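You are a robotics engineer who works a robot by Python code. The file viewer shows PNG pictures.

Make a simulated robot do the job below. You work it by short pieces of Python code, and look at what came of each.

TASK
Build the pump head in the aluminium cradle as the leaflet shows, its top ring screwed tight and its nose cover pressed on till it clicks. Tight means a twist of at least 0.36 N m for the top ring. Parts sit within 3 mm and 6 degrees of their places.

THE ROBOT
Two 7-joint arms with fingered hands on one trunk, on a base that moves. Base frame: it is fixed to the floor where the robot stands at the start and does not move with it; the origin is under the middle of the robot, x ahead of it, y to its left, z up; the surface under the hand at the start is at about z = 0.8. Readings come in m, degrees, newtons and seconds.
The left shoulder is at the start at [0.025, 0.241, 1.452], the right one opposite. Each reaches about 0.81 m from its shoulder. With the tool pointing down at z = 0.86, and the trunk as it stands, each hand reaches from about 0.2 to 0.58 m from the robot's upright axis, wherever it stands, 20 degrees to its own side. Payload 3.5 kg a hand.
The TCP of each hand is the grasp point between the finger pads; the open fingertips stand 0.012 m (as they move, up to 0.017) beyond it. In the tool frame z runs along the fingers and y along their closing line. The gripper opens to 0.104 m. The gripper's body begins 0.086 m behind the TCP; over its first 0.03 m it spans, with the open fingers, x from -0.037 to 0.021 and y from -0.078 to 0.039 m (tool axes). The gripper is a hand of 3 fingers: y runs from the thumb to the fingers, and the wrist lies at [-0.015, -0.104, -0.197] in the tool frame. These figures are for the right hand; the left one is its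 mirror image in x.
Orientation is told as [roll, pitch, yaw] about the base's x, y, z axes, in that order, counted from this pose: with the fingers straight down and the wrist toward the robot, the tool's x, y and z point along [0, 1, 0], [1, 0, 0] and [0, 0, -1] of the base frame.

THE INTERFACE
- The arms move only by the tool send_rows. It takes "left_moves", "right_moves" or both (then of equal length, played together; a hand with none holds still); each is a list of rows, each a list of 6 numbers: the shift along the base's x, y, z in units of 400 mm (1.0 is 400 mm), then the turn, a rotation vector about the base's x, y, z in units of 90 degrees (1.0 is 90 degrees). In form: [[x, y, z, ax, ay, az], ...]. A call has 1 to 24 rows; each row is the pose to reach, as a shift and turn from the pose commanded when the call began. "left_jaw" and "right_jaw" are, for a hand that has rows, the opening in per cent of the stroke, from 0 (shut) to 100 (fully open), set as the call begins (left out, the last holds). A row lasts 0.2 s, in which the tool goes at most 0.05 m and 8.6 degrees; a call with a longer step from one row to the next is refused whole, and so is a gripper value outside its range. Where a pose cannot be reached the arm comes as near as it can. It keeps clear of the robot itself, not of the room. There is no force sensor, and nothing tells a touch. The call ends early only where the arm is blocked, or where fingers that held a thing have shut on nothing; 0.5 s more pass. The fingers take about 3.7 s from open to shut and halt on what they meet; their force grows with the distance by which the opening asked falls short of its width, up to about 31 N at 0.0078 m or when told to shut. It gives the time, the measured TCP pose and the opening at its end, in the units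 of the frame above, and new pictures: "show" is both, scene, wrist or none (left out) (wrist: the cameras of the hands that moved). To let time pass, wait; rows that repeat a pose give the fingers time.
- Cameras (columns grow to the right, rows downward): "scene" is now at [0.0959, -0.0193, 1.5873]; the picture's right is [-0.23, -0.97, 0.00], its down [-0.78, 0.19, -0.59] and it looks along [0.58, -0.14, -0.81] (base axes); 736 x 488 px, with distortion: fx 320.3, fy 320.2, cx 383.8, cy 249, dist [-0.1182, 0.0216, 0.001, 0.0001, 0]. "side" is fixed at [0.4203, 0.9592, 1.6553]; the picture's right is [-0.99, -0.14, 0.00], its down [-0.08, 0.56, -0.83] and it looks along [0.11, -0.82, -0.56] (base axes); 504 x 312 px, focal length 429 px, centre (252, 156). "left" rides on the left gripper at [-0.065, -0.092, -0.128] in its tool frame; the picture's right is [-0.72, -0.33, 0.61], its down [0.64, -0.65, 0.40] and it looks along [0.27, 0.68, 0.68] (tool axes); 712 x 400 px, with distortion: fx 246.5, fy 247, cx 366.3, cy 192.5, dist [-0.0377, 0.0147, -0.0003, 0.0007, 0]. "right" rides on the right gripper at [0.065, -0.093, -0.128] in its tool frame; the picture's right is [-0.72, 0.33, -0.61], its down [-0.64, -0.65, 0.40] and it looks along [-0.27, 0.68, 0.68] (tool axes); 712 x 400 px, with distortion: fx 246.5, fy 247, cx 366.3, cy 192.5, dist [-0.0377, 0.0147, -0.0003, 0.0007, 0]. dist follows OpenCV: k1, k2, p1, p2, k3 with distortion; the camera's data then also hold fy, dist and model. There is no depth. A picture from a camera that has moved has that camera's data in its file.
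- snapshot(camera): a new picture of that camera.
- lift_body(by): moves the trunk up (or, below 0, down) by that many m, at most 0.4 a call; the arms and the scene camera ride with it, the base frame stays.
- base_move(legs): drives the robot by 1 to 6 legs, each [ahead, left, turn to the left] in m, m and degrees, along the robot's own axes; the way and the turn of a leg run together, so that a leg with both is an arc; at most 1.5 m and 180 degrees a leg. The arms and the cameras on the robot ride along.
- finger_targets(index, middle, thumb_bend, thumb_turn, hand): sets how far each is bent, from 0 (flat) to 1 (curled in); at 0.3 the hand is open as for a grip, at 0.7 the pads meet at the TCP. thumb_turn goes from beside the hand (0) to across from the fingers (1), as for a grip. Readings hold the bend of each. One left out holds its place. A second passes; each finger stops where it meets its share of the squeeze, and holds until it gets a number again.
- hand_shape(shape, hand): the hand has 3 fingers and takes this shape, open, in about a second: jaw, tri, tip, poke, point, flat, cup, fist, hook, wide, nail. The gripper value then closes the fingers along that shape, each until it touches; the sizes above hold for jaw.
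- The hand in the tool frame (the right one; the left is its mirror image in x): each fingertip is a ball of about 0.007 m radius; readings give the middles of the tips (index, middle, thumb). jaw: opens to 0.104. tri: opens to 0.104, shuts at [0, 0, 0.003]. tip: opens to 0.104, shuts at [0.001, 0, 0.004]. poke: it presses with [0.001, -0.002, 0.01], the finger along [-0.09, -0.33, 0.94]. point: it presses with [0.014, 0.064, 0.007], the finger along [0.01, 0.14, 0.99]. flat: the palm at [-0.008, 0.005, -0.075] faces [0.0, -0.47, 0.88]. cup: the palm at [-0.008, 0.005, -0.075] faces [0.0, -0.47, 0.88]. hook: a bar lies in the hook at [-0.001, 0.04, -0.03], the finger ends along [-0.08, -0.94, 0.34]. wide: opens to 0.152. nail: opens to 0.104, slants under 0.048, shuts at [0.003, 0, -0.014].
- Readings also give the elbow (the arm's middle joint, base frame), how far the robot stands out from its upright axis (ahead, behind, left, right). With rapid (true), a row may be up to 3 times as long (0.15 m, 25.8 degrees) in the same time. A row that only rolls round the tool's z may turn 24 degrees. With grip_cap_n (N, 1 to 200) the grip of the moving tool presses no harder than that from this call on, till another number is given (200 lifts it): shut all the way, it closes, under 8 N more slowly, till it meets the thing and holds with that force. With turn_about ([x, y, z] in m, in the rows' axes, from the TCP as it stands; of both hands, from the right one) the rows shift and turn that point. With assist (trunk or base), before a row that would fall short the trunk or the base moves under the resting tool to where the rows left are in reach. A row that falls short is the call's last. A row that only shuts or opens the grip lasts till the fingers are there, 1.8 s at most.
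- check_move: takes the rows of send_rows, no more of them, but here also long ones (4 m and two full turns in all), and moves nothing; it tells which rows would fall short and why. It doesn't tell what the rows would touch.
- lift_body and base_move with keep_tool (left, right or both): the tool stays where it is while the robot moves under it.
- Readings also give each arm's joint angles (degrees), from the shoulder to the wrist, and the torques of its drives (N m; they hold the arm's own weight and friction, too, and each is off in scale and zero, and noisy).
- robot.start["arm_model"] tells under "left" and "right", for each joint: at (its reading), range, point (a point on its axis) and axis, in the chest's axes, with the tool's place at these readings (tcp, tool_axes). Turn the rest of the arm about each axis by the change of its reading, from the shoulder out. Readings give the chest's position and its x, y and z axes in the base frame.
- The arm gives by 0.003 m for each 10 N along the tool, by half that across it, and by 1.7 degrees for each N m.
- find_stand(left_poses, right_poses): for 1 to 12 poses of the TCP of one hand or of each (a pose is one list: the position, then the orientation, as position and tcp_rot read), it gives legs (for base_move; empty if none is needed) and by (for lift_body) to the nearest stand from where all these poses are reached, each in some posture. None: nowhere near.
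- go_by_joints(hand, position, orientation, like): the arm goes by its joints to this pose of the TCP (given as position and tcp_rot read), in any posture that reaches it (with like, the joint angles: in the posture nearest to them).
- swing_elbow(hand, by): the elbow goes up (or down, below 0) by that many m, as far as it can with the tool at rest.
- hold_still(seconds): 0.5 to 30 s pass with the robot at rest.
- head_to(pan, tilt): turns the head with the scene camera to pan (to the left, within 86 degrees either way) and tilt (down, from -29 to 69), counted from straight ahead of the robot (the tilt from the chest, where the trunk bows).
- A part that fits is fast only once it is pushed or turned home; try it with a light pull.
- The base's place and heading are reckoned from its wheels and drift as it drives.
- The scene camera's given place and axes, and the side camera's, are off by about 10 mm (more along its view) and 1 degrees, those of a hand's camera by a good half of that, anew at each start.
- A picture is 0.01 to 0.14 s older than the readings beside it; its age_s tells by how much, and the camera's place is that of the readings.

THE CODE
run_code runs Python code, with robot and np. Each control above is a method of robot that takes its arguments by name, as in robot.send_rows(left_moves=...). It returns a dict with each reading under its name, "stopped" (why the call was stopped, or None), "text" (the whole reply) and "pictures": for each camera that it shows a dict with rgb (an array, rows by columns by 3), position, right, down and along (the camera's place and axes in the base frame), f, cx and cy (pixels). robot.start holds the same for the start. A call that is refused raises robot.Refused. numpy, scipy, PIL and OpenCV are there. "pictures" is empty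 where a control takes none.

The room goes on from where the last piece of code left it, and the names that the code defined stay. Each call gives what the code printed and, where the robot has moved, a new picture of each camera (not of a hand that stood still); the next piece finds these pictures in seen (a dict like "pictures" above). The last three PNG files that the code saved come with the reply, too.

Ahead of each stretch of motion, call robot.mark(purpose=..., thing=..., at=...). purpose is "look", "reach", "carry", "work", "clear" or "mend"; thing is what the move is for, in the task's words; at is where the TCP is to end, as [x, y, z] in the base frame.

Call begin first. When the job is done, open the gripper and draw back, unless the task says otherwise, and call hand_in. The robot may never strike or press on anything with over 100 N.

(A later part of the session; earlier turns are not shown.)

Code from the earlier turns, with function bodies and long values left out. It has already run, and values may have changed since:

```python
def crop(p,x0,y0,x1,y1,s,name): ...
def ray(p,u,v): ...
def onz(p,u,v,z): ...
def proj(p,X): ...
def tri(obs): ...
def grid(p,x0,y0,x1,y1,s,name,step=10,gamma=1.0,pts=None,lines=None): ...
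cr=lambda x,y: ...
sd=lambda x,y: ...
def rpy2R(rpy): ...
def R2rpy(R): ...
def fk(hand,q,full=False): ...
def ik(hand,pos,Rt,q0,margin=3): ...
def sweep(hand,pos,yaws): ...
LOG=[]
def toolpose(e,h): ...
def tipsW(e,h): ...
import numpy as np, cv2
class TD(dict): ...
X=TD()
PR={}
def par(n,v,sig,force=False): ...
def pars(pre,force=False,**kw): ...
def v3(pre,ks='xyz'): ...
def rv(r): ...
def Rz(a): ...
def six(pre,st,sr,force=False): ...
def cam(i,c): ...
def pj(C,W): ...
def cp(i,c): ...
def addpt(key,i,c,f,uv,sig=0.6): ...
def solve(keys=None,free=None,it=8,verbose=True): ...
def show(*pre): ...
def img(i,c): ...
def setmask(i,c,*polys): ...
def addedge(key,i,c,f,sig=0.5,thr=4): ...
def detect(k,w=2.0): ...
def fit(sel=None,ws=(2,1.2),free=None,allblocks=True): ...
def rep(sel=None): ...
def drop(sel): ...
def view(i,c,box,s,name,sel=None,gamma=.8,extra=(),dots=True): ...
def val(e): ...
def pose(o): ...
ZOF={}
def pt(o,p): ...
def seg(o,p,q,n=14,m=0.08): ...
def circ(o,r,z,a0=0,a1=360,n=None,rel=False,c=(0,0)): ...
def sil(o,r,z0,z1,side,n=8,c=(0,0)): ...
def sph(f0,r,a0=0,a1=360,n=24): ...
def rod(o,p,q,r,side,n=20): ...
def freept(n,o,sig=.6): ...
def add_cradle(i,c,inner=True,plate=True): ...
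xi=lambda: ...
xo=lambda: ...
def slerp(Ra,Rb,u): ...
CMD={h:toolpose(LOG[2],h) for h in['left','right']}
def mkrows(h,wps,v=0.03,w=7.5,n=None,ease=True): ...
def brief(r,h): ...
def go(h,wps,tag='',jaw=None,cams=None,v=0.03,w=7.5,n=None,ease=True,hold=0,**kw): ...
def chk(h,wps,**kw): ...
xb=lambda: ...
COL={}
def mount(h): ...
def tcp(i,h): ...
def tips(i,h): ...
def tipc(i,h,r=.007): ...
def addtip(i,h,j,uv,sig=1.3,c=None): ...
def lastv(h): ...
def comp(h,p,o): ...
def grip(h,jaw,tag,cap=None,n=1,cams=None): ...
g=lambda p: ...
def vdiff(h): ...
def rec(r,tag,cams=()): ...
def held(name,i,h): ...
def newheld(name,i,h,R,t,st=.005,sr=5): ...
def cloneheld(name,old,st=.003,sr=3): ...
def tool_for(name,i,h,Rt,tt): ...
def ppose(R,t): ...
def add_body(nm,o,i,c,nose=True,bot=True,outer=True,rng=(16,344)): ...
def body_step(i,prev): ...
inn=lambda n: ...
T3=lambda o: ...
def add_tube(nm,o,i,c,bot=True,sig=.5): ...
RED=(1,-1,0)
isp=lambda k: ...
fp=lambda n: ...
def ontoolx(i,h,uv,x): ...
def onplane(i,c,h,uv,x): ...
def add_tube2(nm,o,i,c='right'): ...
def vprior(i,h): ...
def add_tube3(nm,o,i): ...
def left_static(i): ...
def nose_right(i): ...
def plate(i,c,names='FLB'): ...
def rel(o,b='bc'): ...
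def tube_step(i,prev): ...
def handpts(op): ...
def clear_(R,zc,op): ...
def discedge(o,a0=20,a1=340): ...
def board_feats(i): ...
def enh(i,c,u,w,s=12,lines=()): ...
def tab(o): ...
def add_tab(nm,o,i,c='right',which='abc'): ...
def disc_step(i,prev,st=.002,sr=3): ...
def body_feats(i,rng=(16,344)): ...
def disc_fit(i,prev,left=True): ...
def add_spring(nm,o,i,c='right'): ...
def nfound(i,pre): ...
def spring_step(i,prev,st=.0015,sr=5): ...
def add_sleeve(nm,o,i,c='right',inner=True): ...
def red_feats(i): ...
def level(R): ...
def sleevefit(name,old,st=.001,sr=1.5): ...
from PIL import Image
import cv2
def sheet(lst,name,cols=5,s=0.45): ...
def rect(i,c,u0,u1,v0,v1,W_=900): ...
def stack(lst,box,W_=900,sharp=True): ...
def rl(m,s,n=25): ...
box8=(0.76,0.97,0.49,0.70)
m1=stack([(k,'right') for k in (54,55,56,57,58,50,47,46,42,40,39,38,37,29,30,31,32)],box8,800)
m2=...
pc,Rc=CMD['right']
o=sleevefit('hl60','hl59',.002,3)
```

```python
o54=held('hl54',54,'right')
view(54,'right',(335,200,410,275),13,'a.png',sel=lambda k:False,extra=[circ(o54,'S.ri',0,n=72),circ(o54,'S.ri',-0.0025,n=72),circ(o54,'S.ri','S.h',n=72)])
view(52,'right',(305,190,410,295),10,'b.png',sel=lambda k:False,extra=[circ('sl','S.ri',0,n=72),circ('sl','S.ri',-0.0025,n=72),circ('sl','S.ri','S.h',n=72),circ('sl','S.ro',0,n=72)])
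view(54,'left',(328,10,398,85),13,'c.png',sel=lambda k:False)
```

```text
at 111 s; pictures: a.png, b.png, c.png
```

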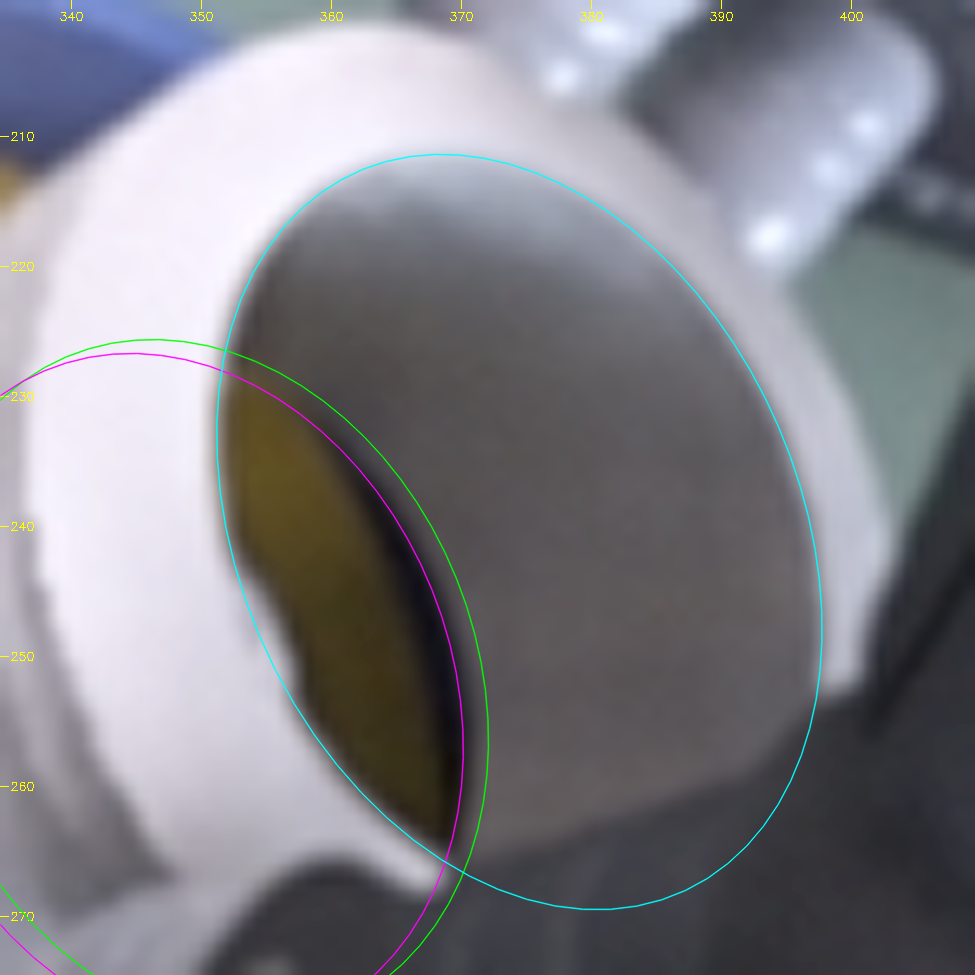

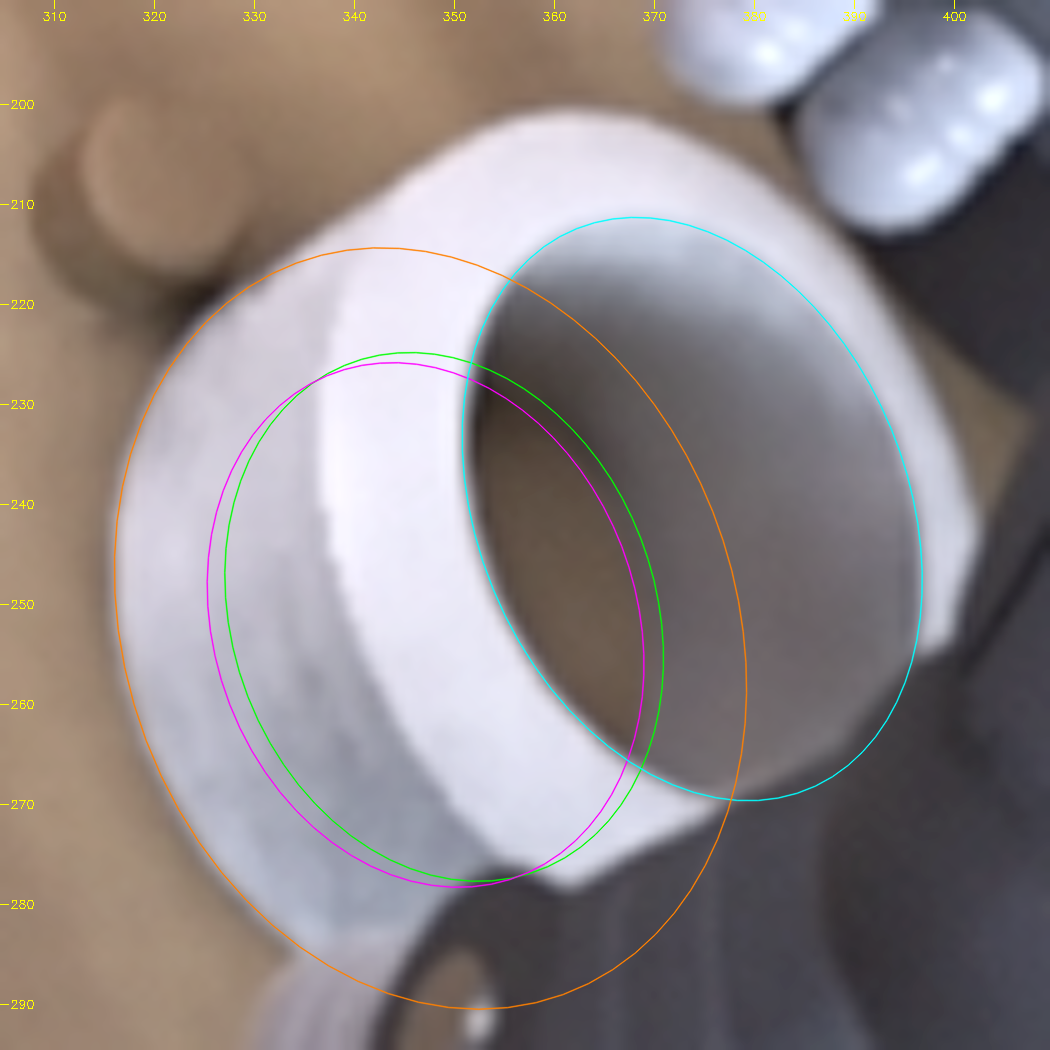

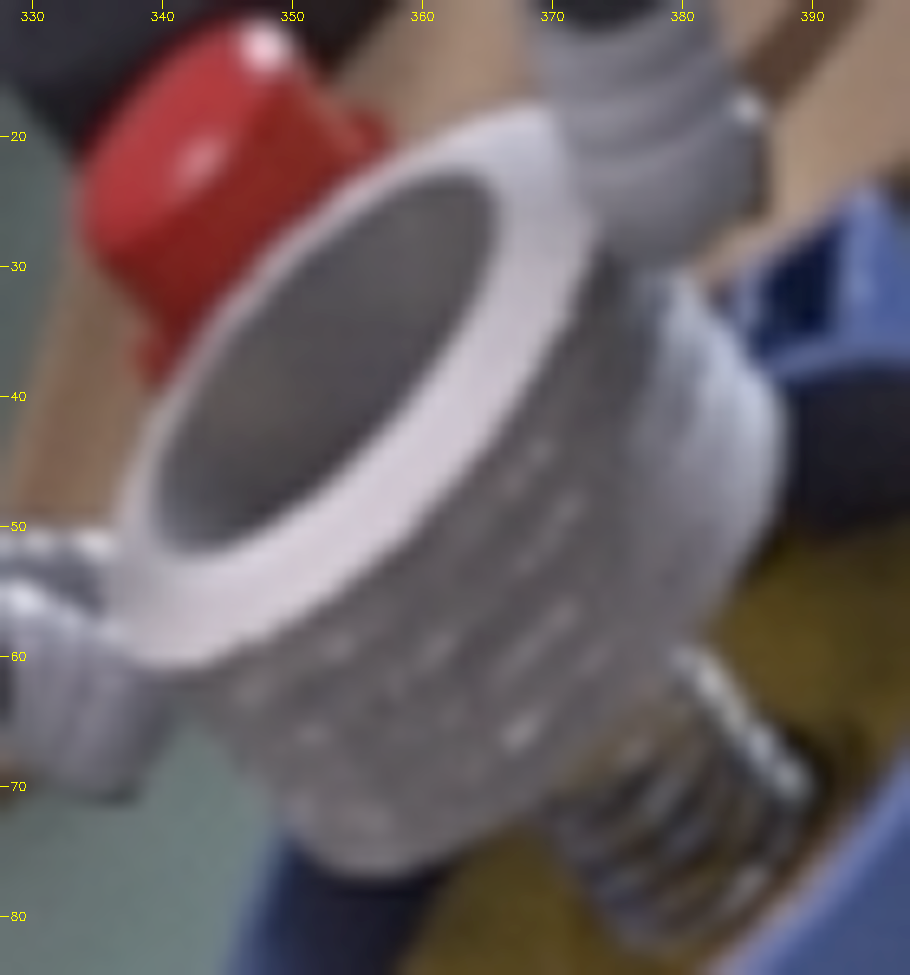

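```python
pc,Rc=CMD['right']
robot.mark(purpose='clear',thing='white sleeve',at=[0.603,-0.216,0.905])
e=go('right',[(pc+[0.0005,-0.0008,0.002],Rc)],'R release sleeve',jaw=58,cams=[],n=2,ease=False,hold=1)
pc,Rc=CMD['right']
e=go('right',[(pc+[0.0008,-0.0007,0.032],[0,0,0])],'R out',cams=['right','left'],v=0.012)
i=len(LOG)-1
view(i,'right',(260,150,480,350),5,'a.png')
view(i,'left',(300,0,460,120),6,'b.png')
```

```text
# 61 R release sleeve stopped: None
t 112.3 pos [0.6004, -0.2144, 0.8736] rot [1.2, -0.6, 0.1] w 0.0597 bend [0.47, 0.47, 0.47, 1.0]
 tips [[0.0069, 0.0371, 0.0045], [-0.0109, 0.0366, 0.0041], [-0.0008, -0.0383, 0.0031]] 
 q [25.8, 27.5, -65.2, 114.2, 2.0, -74.3, 56.1] tau [7.24, 0.16, 3.77, 4.19, -0.41, 0.3, -0.01] chest [0.2743, -0.0704, 1.3125]
 cmd [ 0.6025 -0.2153  0.8738] [ 1.4 -0.6 -0. ]
["right joints allow a turn about the tool's z of: [70.0, -230.0]"]
# 62 R out stopped: None
t 113.5 pos [0.6, -0.2169, 0.9062] rot [0.1, -0.2, 0.1] w 0.0601 bend [0.47, 0.47, 0.47, 1.0]
 tips [[0.0069, 0.0371, 0.0045], [-0.0109, 0.0366, 0.0041], [-0.0011, -0.038, 0.0039]] 
 q [28.8, 27.3, -64.6, 119.0, 5.0, -81.4, 55.2] tau [7.91, -0.5, 4.15, 4.04, -0.37, 0.19, 0.01] chest [0.2744, -0.0704, 1.312]
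 cmd [ 0.6033 -0.216   0.9058] [0. 0. 0.]
["right joints allow a turn about the tool's z of: [60.0, -240.0]"]
at 114 s; pictures: scene, right, side, a.png, b.png
```

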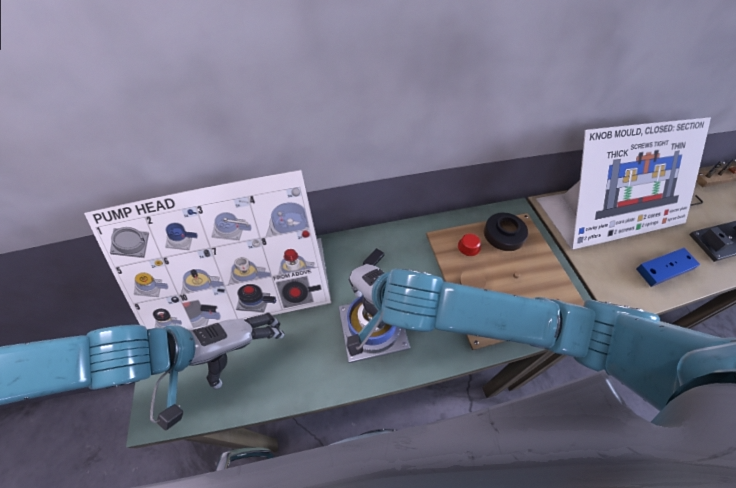

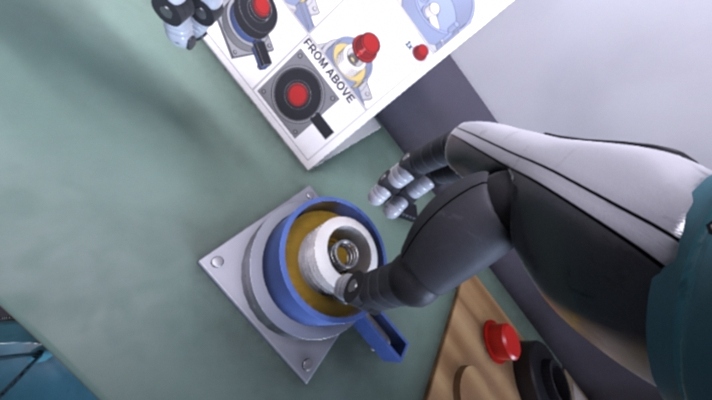

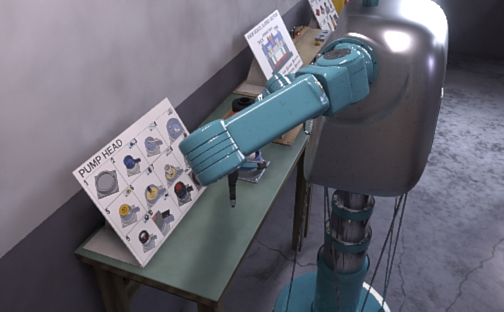

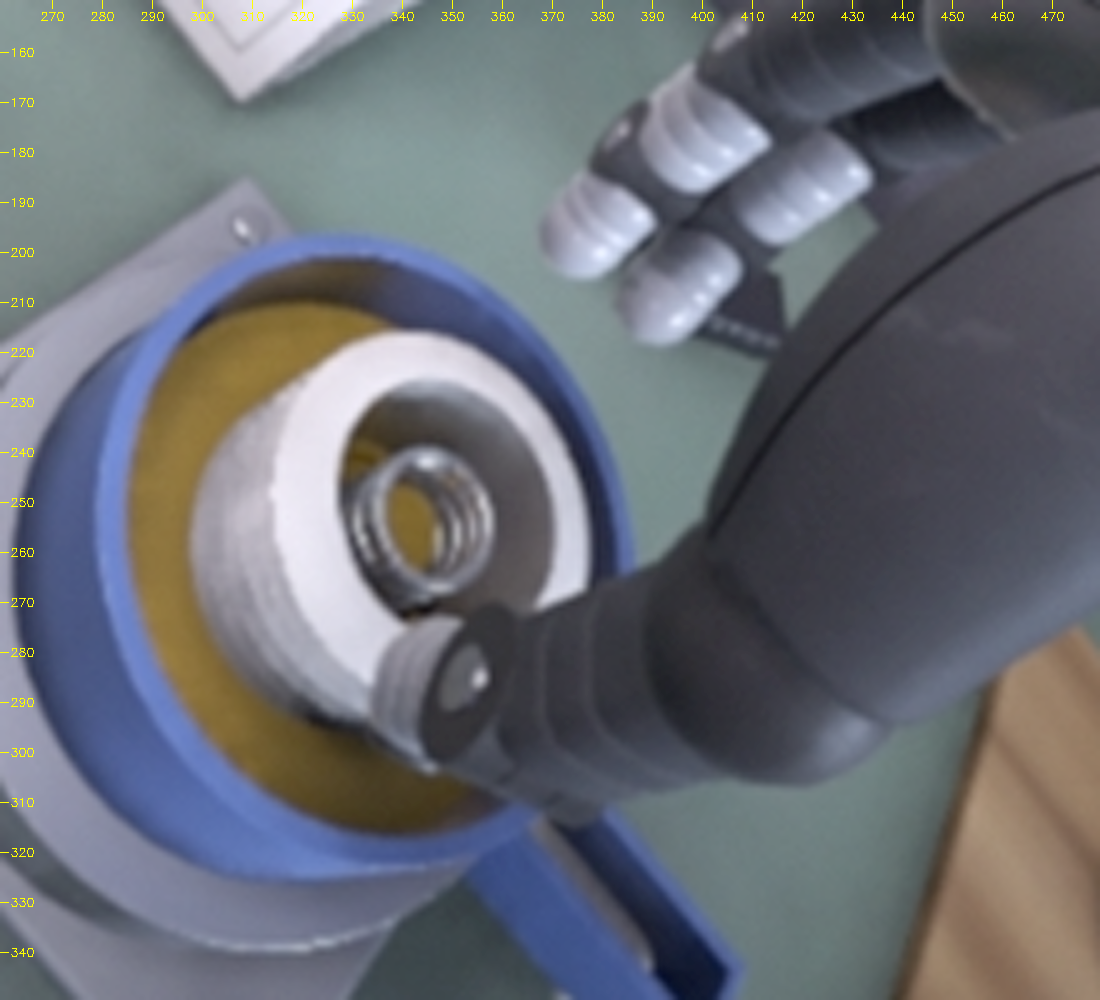

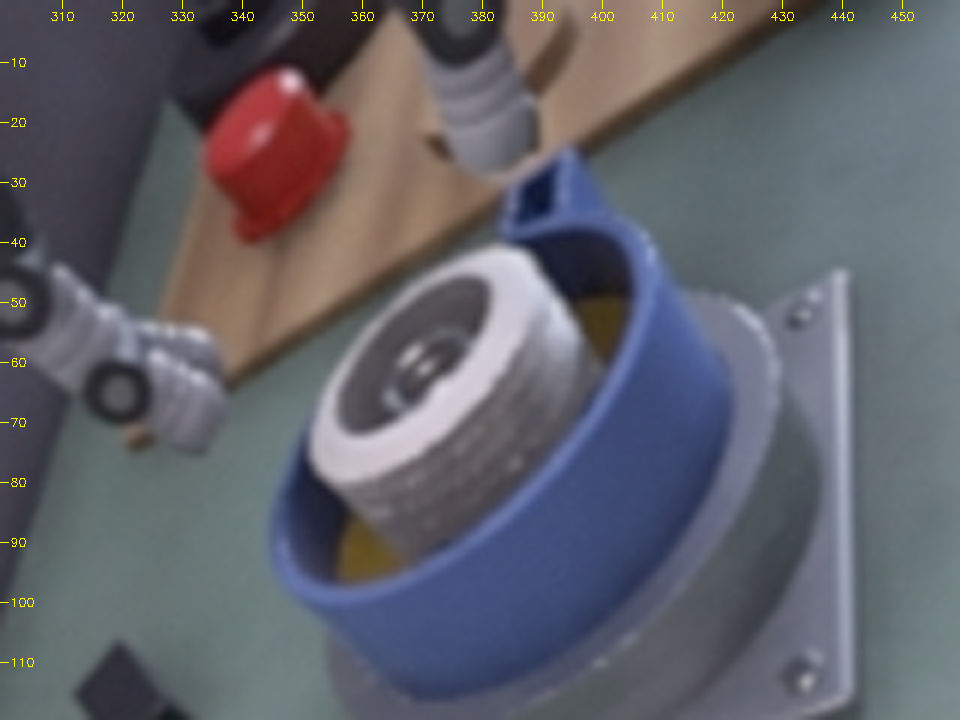

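```python
i=62
print(ZOF, [k for k in X if k.startswith(('ys.','E.','U.','re.'))], PR['ys.x'])
Ro,to=o()
pars('ss',x=(to[0],.003),y=(to[1],.003),z=(to[2],.003),a=(0,.03),b=(0,.03),c=(0,1e-3))
mR8=[(712,165),(600,135),(470,115),(440,130),(392,158),(372,180),(364,198),(380,209),(388,222),(410,222),(400,250),(384,263),(360,268),(343,271),(331,285),(335,300),(372,318),(420,308),(445,292),(508,250),(540,315),(650,400),(712,400)]
setmask(i,'right',mR8)
body_feats(i); left_static(i)
drop(lambda k:k[0]==i and k[1]=='left' and k[2]=='bc.inL')
add_sleeve('ss','ss',i,'right',True); add_sleeve('ss','ss',i,'left',True)
drop(lambda k:k[0]==i and k[2]=='ss.top')
drop(lambda k:k[0]==i and k[1]=='left' and k[2]=='ss.bot')
addedge('bc.far',i,'right',circ('bc','B.ro','B.h',100,260,rel=True),sig=.8)
fit(lambda k:k[0]==i,ws=(3,1.5,1.2))
print(rel('ss','ys'),rel('ss','bc'),ppose(*pose('ss')))
view(i,'right',(260,150,560,390),3,'a.png')
```

```text
{'cr': 'T.z', 'b0': 'T.z', 'b1': 'T.z', 'sl': 'bd.z', 're': 'bd.z', 'ri': 'bd.z', 'ba': ('bd.z', 'A.r'), 'sp': 'bd.z'} ['U.hr', 'U.hh', 'U.r', 'U.az', 'U.L', 'U.dn', 're.x', 're.y', 'E.r', 'E.rf', 'E.h', 'E.hf', 'ys.x', 'ys.y', 'ys.z', 'ys.c', 'ys.a', 'ys.b'] (0.6003709255025167, 0.001)
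n 11571 params 725 med|r| 0.24
n 11569 params 725 med|r| 0.24
n 11568 params 725 med|r| 0.24
(array([-0.3, -0.2,  2.6]), array([104.31,   0.44,   0.67])) (array([ 0.4, -0.6, 27.8]), array([104.42,   0.3 ,   0.76])) (array([ 599.8, -219.7,  848. ]), array([0.  , 0.3 , 0.76]))
at 114 s; pictures: a.png
```

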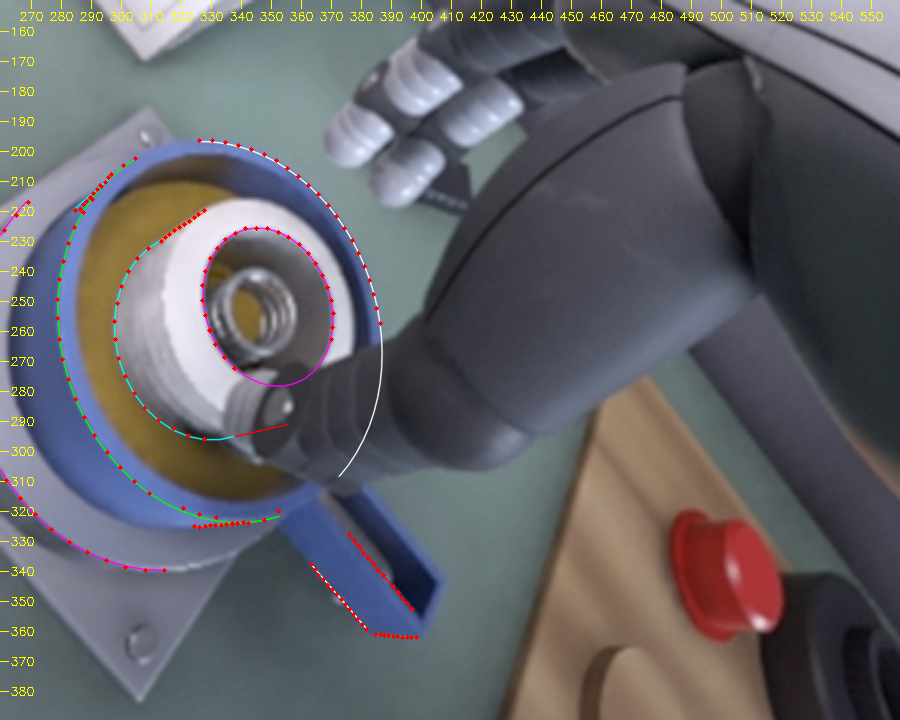

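```python
show('re','E','bd','ri','G')
Rr,tr=pose('re')
for yaw in (0,15):
    R=rpy2R([0,0,yaw]); pg=tr+[0,0,X['E.h']-0.006]-R@np.array([-0.002,0,0])+[0.002,0,0]
    p0=CMD['right'][0]
    chk('right',[(p0*.7+pg*.3+[0,0,0.025],[0,0,yaw*.3]),(pg+[0,0.0,0.03],[0,0,yaw]),(pg,None)],v=0.035)
```

```text
re x=672.63(0.30) y=-527.08(0.22)
E r=20.91(0.21) rf=27.82(0.12) h=27.43(0.23) hf=3.00(0.00)
bd z=810.53(0.36)
ri x=660.06(0.33) y=-635.46(0.31)
G ro=54.11(0.19) h=24.92(0.45) rc=28.00(0.00) ri=23.00(0.00) hc=39.00(0.00)
every row is in reach
right fingertips at the last pose, as now bent (base frame): [[0.71, -0.519, 0.828], [0.71, -0.536, 0.828], [0.635, -0.525, 0.829]]
every row is in reach
right fingertips at the last pose, as now bent (base frame): [[0.706, -0.509, 0.828], [0.711, -0.526, 0.828], [0.635, -0.535, 0.829]]
at 114 s; pictures: scene, side
```

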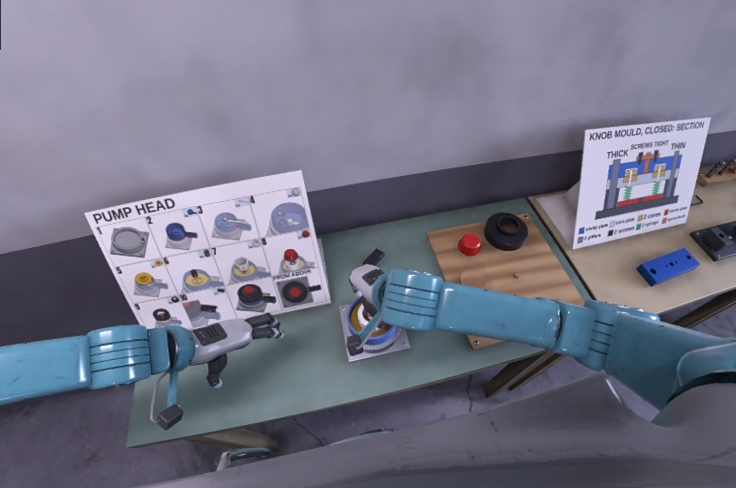

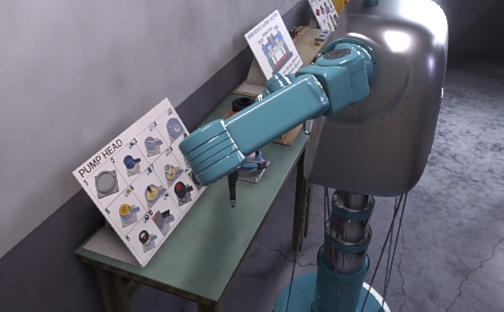

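```python
R=rpy2R([0,0,0]); pg=tr+[0,0,X['E.h']-0.005]-R@np.array([-0.002,0,0])+[0.002,0,0]
p0=CMD['right'][0]
robot.mark(purpose='reach',thing='red button',at=[float(x) for x in pg])
e=go('right',[(np.r_[(p0*.6+pg*.4)[:2],0.905],None),(pg+[-0.001,0.004,0.034],None),(pg+[0,0,0.018],None),(pg,None)],'R at button',cams=['right','left','scene'],v=0.033)
i=len(LOG)-1
view(i,'right',(260,120,560,380),4,'a.png',extra=[circ('re','E.r','E.h',n=48),circ('re','E.rf',0,n=48)])
view(i,'left',(300,0,460,120),6,'b.png')
view(i,'scene',(320,170,560,370),5,'c.png')
```

```text
# 63 R at button stopped: None
t 116.3 pos [0.6738, -0.5248, 0.8319] rot [0.2, -0.2, 0.1] w 0.0601 bend [0.47, 0.47, 0.47, 1.0]
 tips [[0.0069, 0.0371, 0.0045], [-0.0109, 0.0366, 0.0041], [-0.0011, -0.038, 0.0039]] 
 q [38.6, 48.5, -58.5, 74.6, 53.2, -32.5, 11.4] tau [10.08, 5.22, 5.62, 1.92, -0.02, 0.52, 0.06] chest [0.2744, -0.0704, 1.3119]
 cmd [ 0.6746 -0.5251  0.833 ] [0. 0. 0.]
["right joints allow a turn about the tool's z of: [120.0, 0.0]"]
at 116 s; pictures: scene, right, side, a.png, b.png, c.png
```

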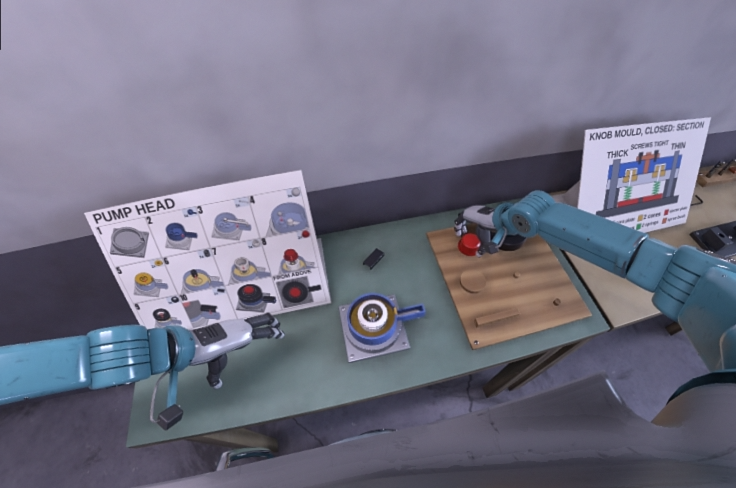

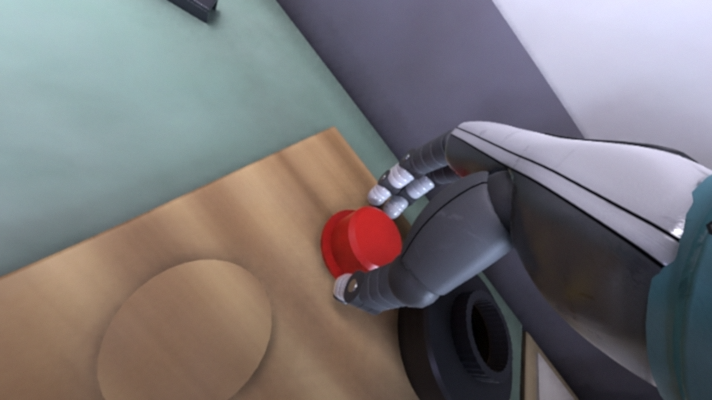

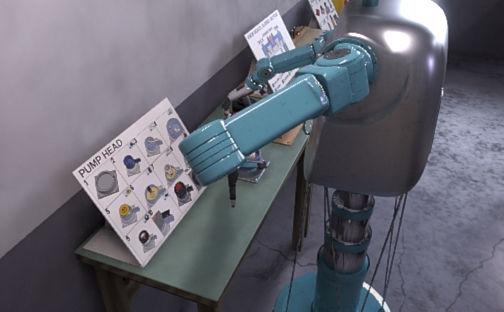

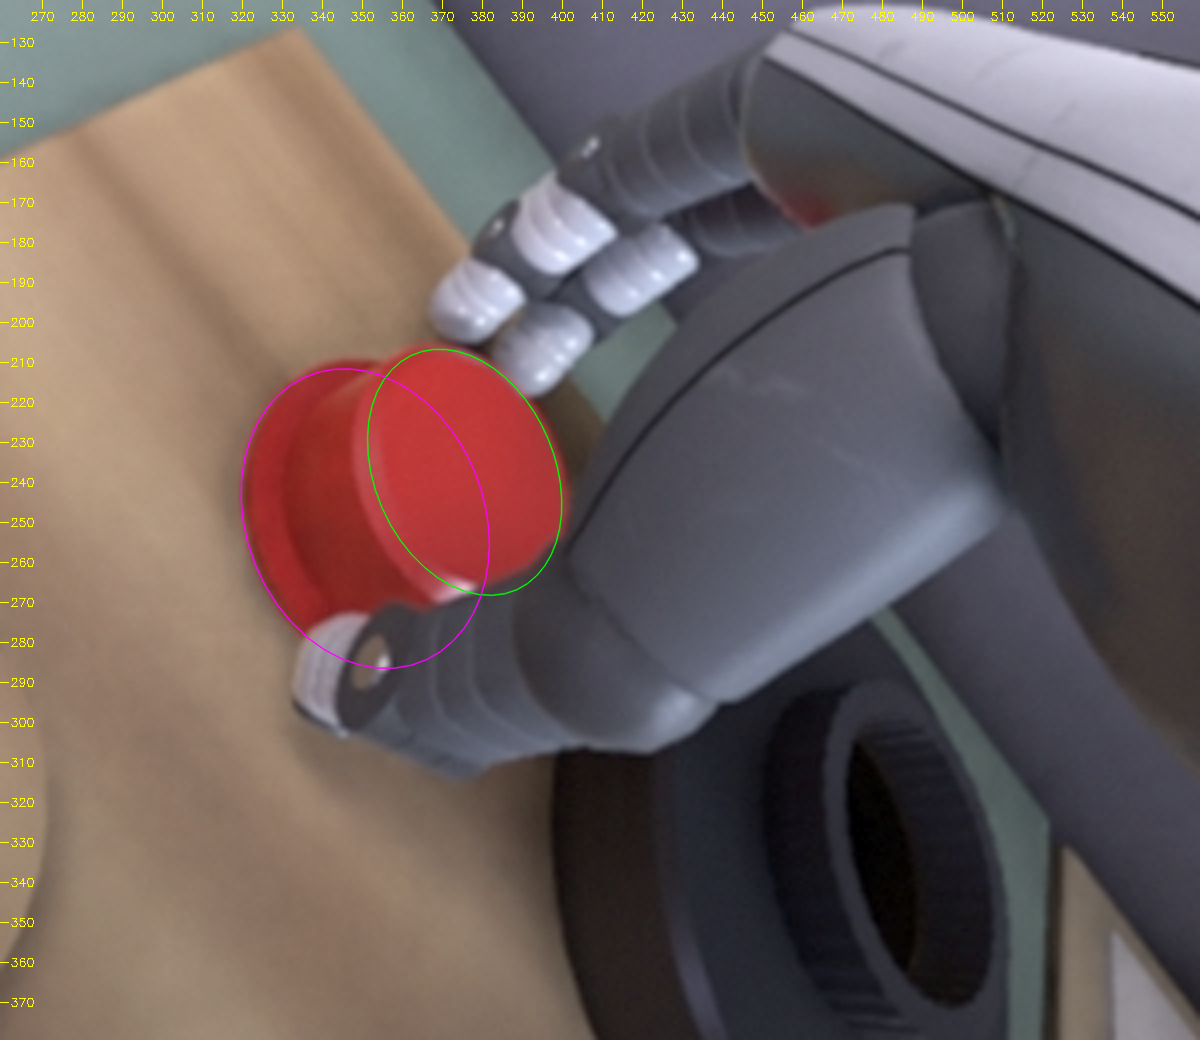

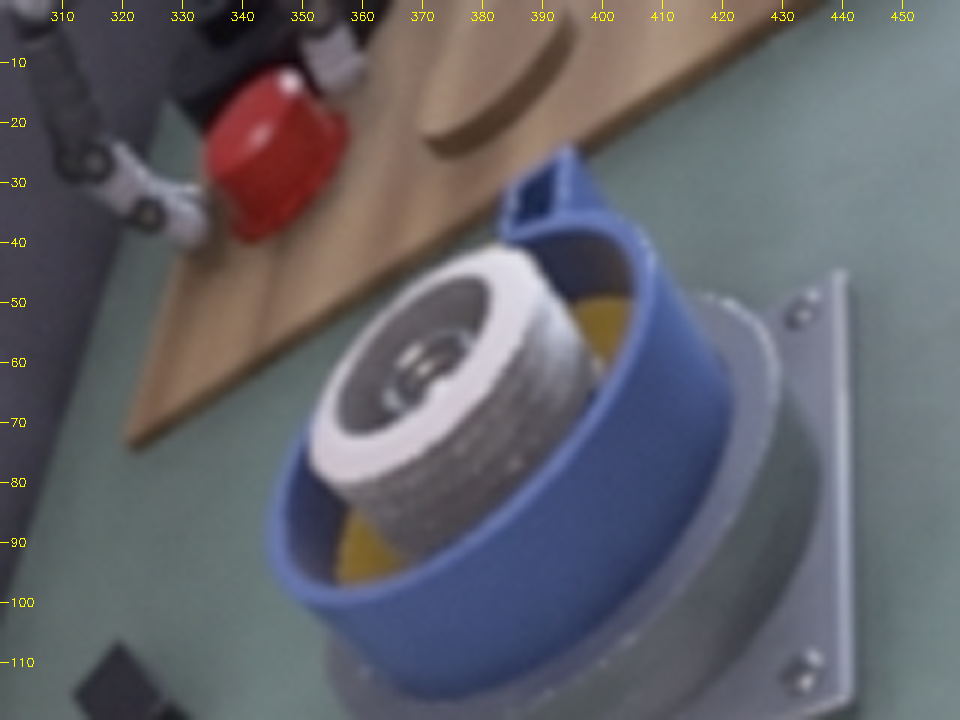

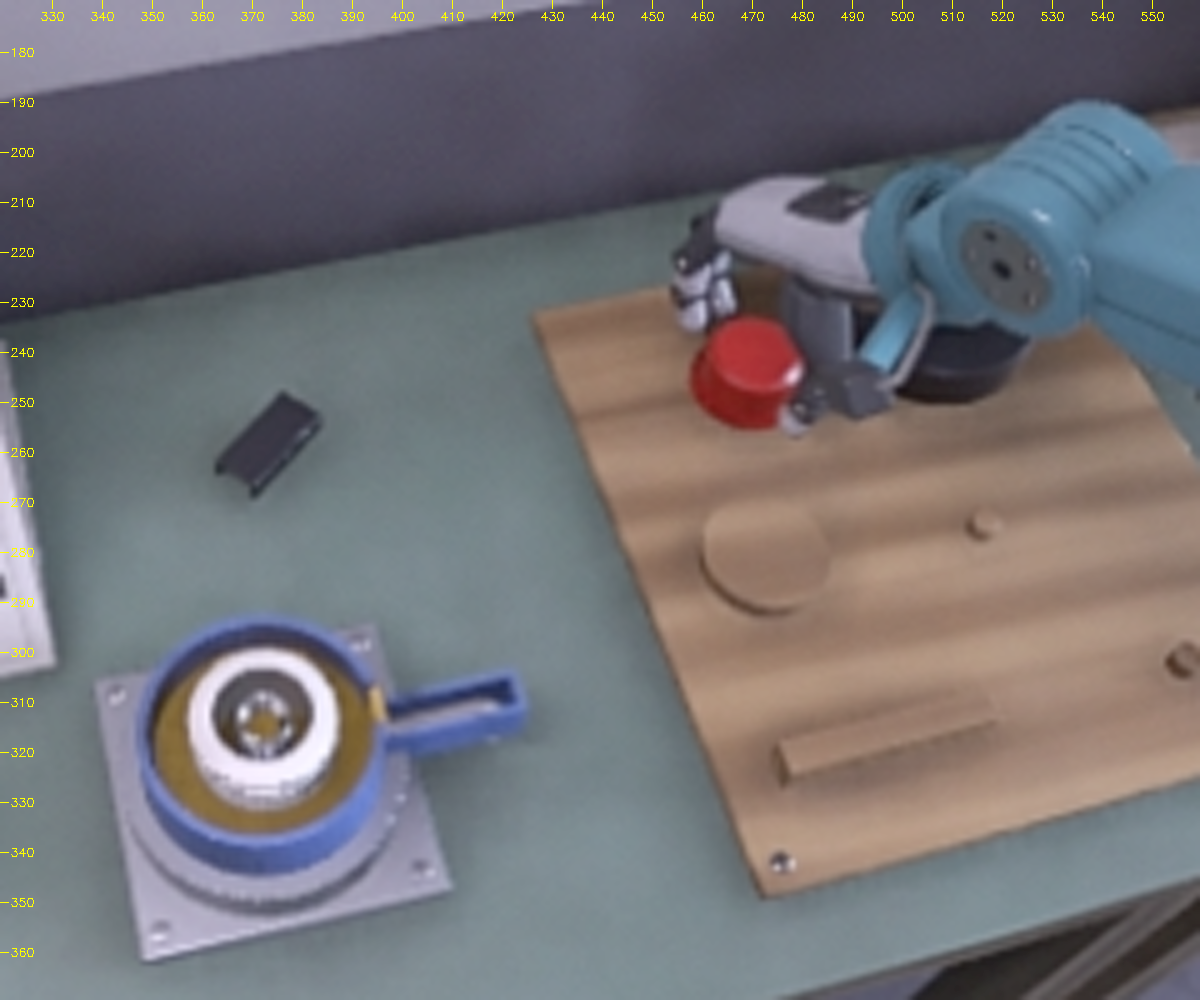

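```python
i=63
setmask(i,'right',mR8)
pars('E',rs=(.0225,.002))
PR['E.hf']=(0.003,0.002)
def add_red(nm,o,i,c='right',bot=True):
    ks=[]
    addedge(nm+'.top',i,c,circ(o,'E.r','E.h',115,245,14,rel=True));ks.append('.top')
    if bot: addedge(nm+'.bot',i,c,circ(o,'E.rf',0,-85,85,18,rel=True));ks.append('.bot')
    for s_ in(-1,1):
        addedge(nm+'.s%d'%s_,i,c,sil(o,'E.rs',.014,.023,s_,6));ks.append('.s%d'%s_)
        addedge(nm+'.f%d'%s_,i,c,circ(o,'E.rf','E.hf',min(s_*88,s_*112),max(s_*88,s_*112),6,rel=True));ks.append('.f%d'%s_)
    for k in ks: COL[i,c,nm+k]=RED
add_red('re','re',63,'right');add_red('re','re',63,'left');add_red('re','re',53,'right');add_red('re','re',52,'right')
left_static(63);drop(lambda k:k[0]==i and k[1]=='left' and k[2]=='bc.inL')
fit(lambda k:k[0]==63 or k[2].startswith('re.'),ws=(3,1.5,1.2))
show('re','E','bd')
p,R=tcp(63,'right');print(R.T@(pose('re')[1]+[0,0,X['E.h']]-p))
view(i,'right',(300,180,420,300),8,'a.png')
off=R.T@(pose('re')[1]-p)
if abs(off[0]+0.002)<0.002 and abs(off[1])<0.003:
    e=grip('right',0,'R grip button',cap=8,cams=['right','left'])
    view(64,'right',(300,180,420,300),8,'b.png',extra=[circ('re','E.r','E.h',n=48),circ('re','E.rf',0,n=48)])
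```

```text
n 11771 params 745 med|r| 0.25
n 11766 params 745 med|r| 0.25
n 11763 params 745 med|r| 0.25
re x=672.67(0.27) y=-527.09(0.21)
E r=20.74(0.21) rf=27.98(0.11) h=27.30(0.21) hf=3.68(0.43) rs=22.51(0.13)
bd z=810.82(0.36)
[-0.0019 -0.0011 -0.0068]
# 64 R grip button stopped: None
t 117.9 pos [0.6739, -0.5247, 0.8322] rot [0.1, -0.2, 0.1] w 0.0404 bend [0.56, 0.55, 0.53, 1.0]
 tips [[0.0065, 0.0252, 0.0043], [-0.0109, 0.0261, 0.0038], [0.0002, -0.0286, 0.003]] 
 q [38.6, 48.5, -58.4, 74.7, 52.9, -32.5, 11.6] tau [10.59, 5.33, 5.42, 2.11, -0.04, 0.47, 0.0] chest [0.2744, -0.0704, 1.312]
 cmd [ 0.6746 -0.5251  0.833 ] [0. 0. 0.]
["right joints allow a turn about the tool's z of: [120.0, 0.0]"]
at 118 s; pictures: scene, right, side, a.png, b.png
```

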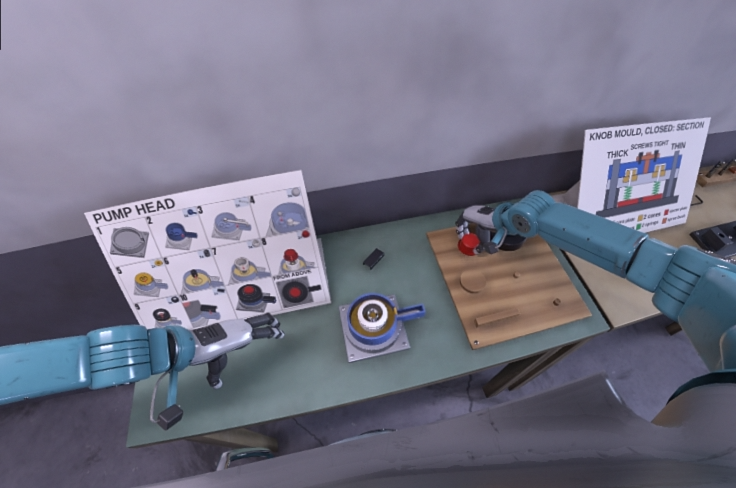

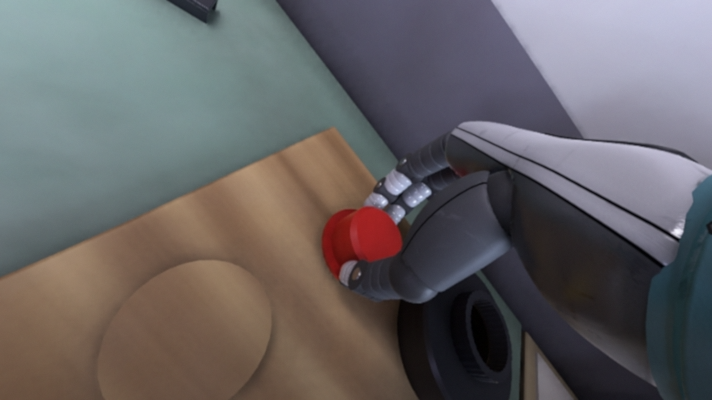

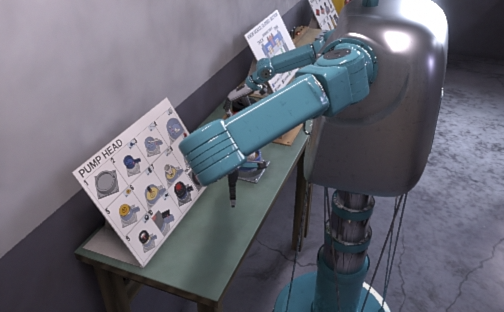

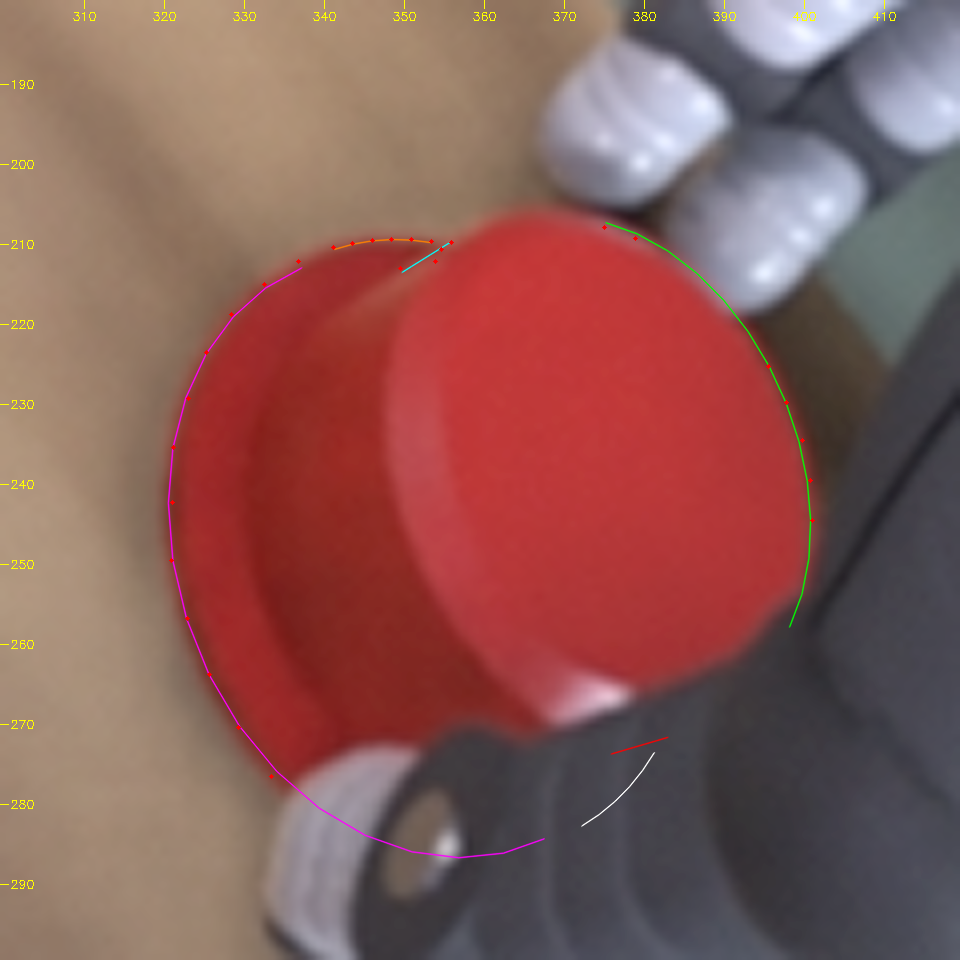

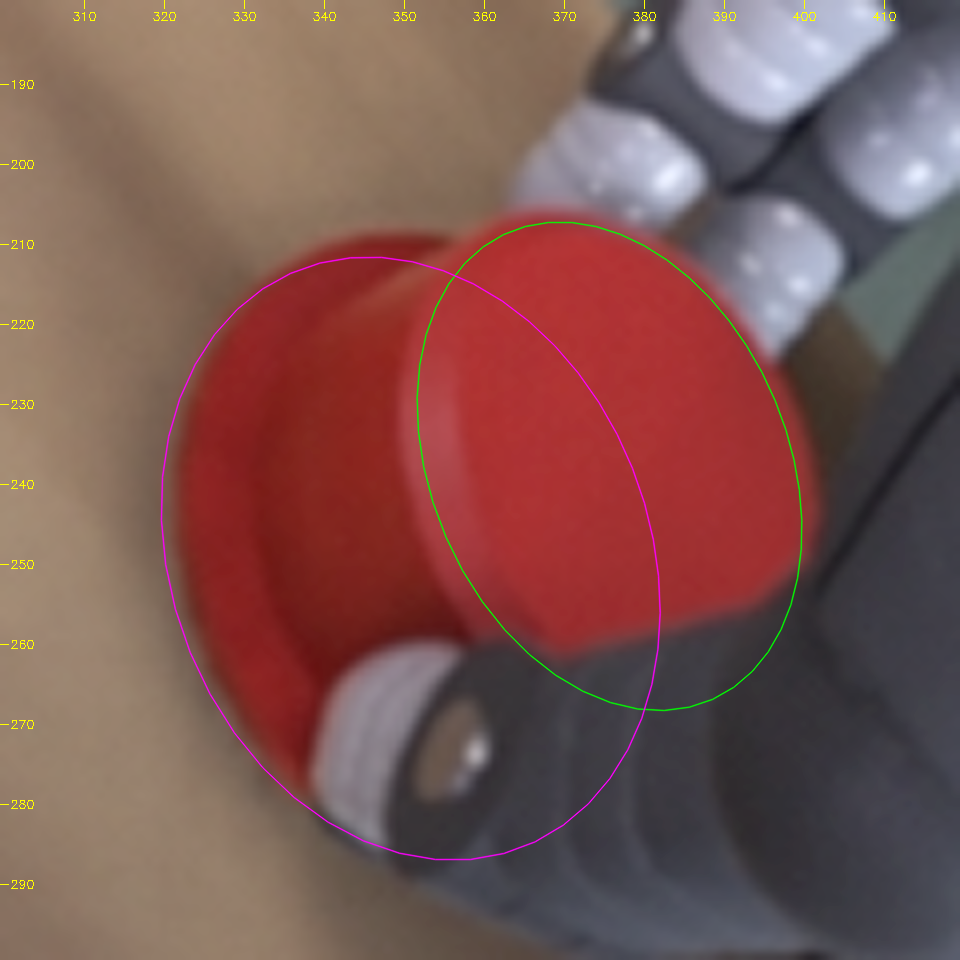

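```python
newheld('hr64',63,'right',*pose('re'),st=.002,sr=3)
Rs,ts=pose('ss');tt=np.array([0.6002,-0.2197,ts[2]+X['S.h']+0.006])
p,R=tool_for('hr64',64,'right',np.eye(3),tt);pc=p+[0.0028,0,0.001];print(pc)
p0=CMD['right'][0]
robot.mark(purpose='carry',thing='red button',at=[float(pc[0]),float(pc[1]),float(pc[2]-0.006)])
e=go('right',[(p0+[0,0.003,0.025],None),(np.r_[(p0*.7+pc*.3)[:2],0.905],None),(np.r_[(p0*.15+pc*.85)[:2],0.918],None),(pc,None)],'R button above sleeve',cams=['right','left','scene'],v=0.033)
mR9=[(712,165),(600,135),(470,115),(440,130),(392,160),(370,187),(361,203),(378,205),(397,222),(410,225),(402,246),(392,252),(368,258),(345,257),(335,275),(338,290),(372,306),(420,306),(445,292),(508,250),(540,315),(650,400),(712,400)]
def redfit(name,old,st=.001,sr=1.5,sleeve=True):
    i=len(LOG)-1
    setmask(i,'right',mR9)
    cloneheld(name,old,st,sr)
    o=held(name,i,'right')
    body_feats(i); left_static(i)
    drop(lambda k:k[0]==i and k[1]=='left' and k[2]=='bc.inL')
    add_red('hr',o,i,'right'); add_red('hr',o,i,'left')
    addedge('ss.bot',i,'right',circ('ss','S.ro',0,-80,80,18,rel=True))
    fit(lambda k:k[0]==i,ws=(3,1.5,1.2))
    print(rel(o,'ss'),rel(o,'bc'),ppose(*pose('bc')),ppose(*o()))
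    view(i,'right',(260,150,480,350),5,'a.png')
    view(i,'left',(300,0,460,120),6,'b.png')
    return o
o=redfit('hr65','hr64',.003,4)
```

```text
[ 0.6041 -0.2178  0.9049]
# 65 R button above sleeve stopped: None
t 120.7 pos [0.6008, -0.2174, 0.9043] rot [0.1, -0.2, 0.0] w 0.0399 bend [0.56, 0.56, 0.55, 1.0]
 tips [[0.0065, 0.0252, 0.0043], [-0.0109, 0.0261, 0.0038], [0.0003, -0.0304, 0.0027]] 
 q [29.7, 28.0, -65.7, 119.0, 5.3, -81.1, 56.3] tau [8.13, -0.37, 4.13, 4.17, -0.34, 0.31, -0.05] chest [0.2744, -0.0704, 1.312]
 cmd [ 0.6041 -0.2178  0.9049] [0. 0. 0.]
["right joints allow a turn about the tool's z of: [60.0, -240.0]"]
n 12022 params 763 med|r| 0.25
n 12013 params 763 med|r| 0.25
n 12011 params 763 med|r| 0.25
(array([-0. ,  0.8, 36.3]), array([-0.1 , -1.18,  1.35])) (array([ 0.1, -0.6, 64.1]), array([104.3 ,  -0.86,   2.08])) (array([ 600.6, -219.5,  820.1]), array([-104.41,    0.  ,    0.  ])) (array([ 600. , -219.4,  884.3]), array([-0.11, -0.86,  2.08]))
at 121 s; pictures: scene, right, side, a.png, b.png
```

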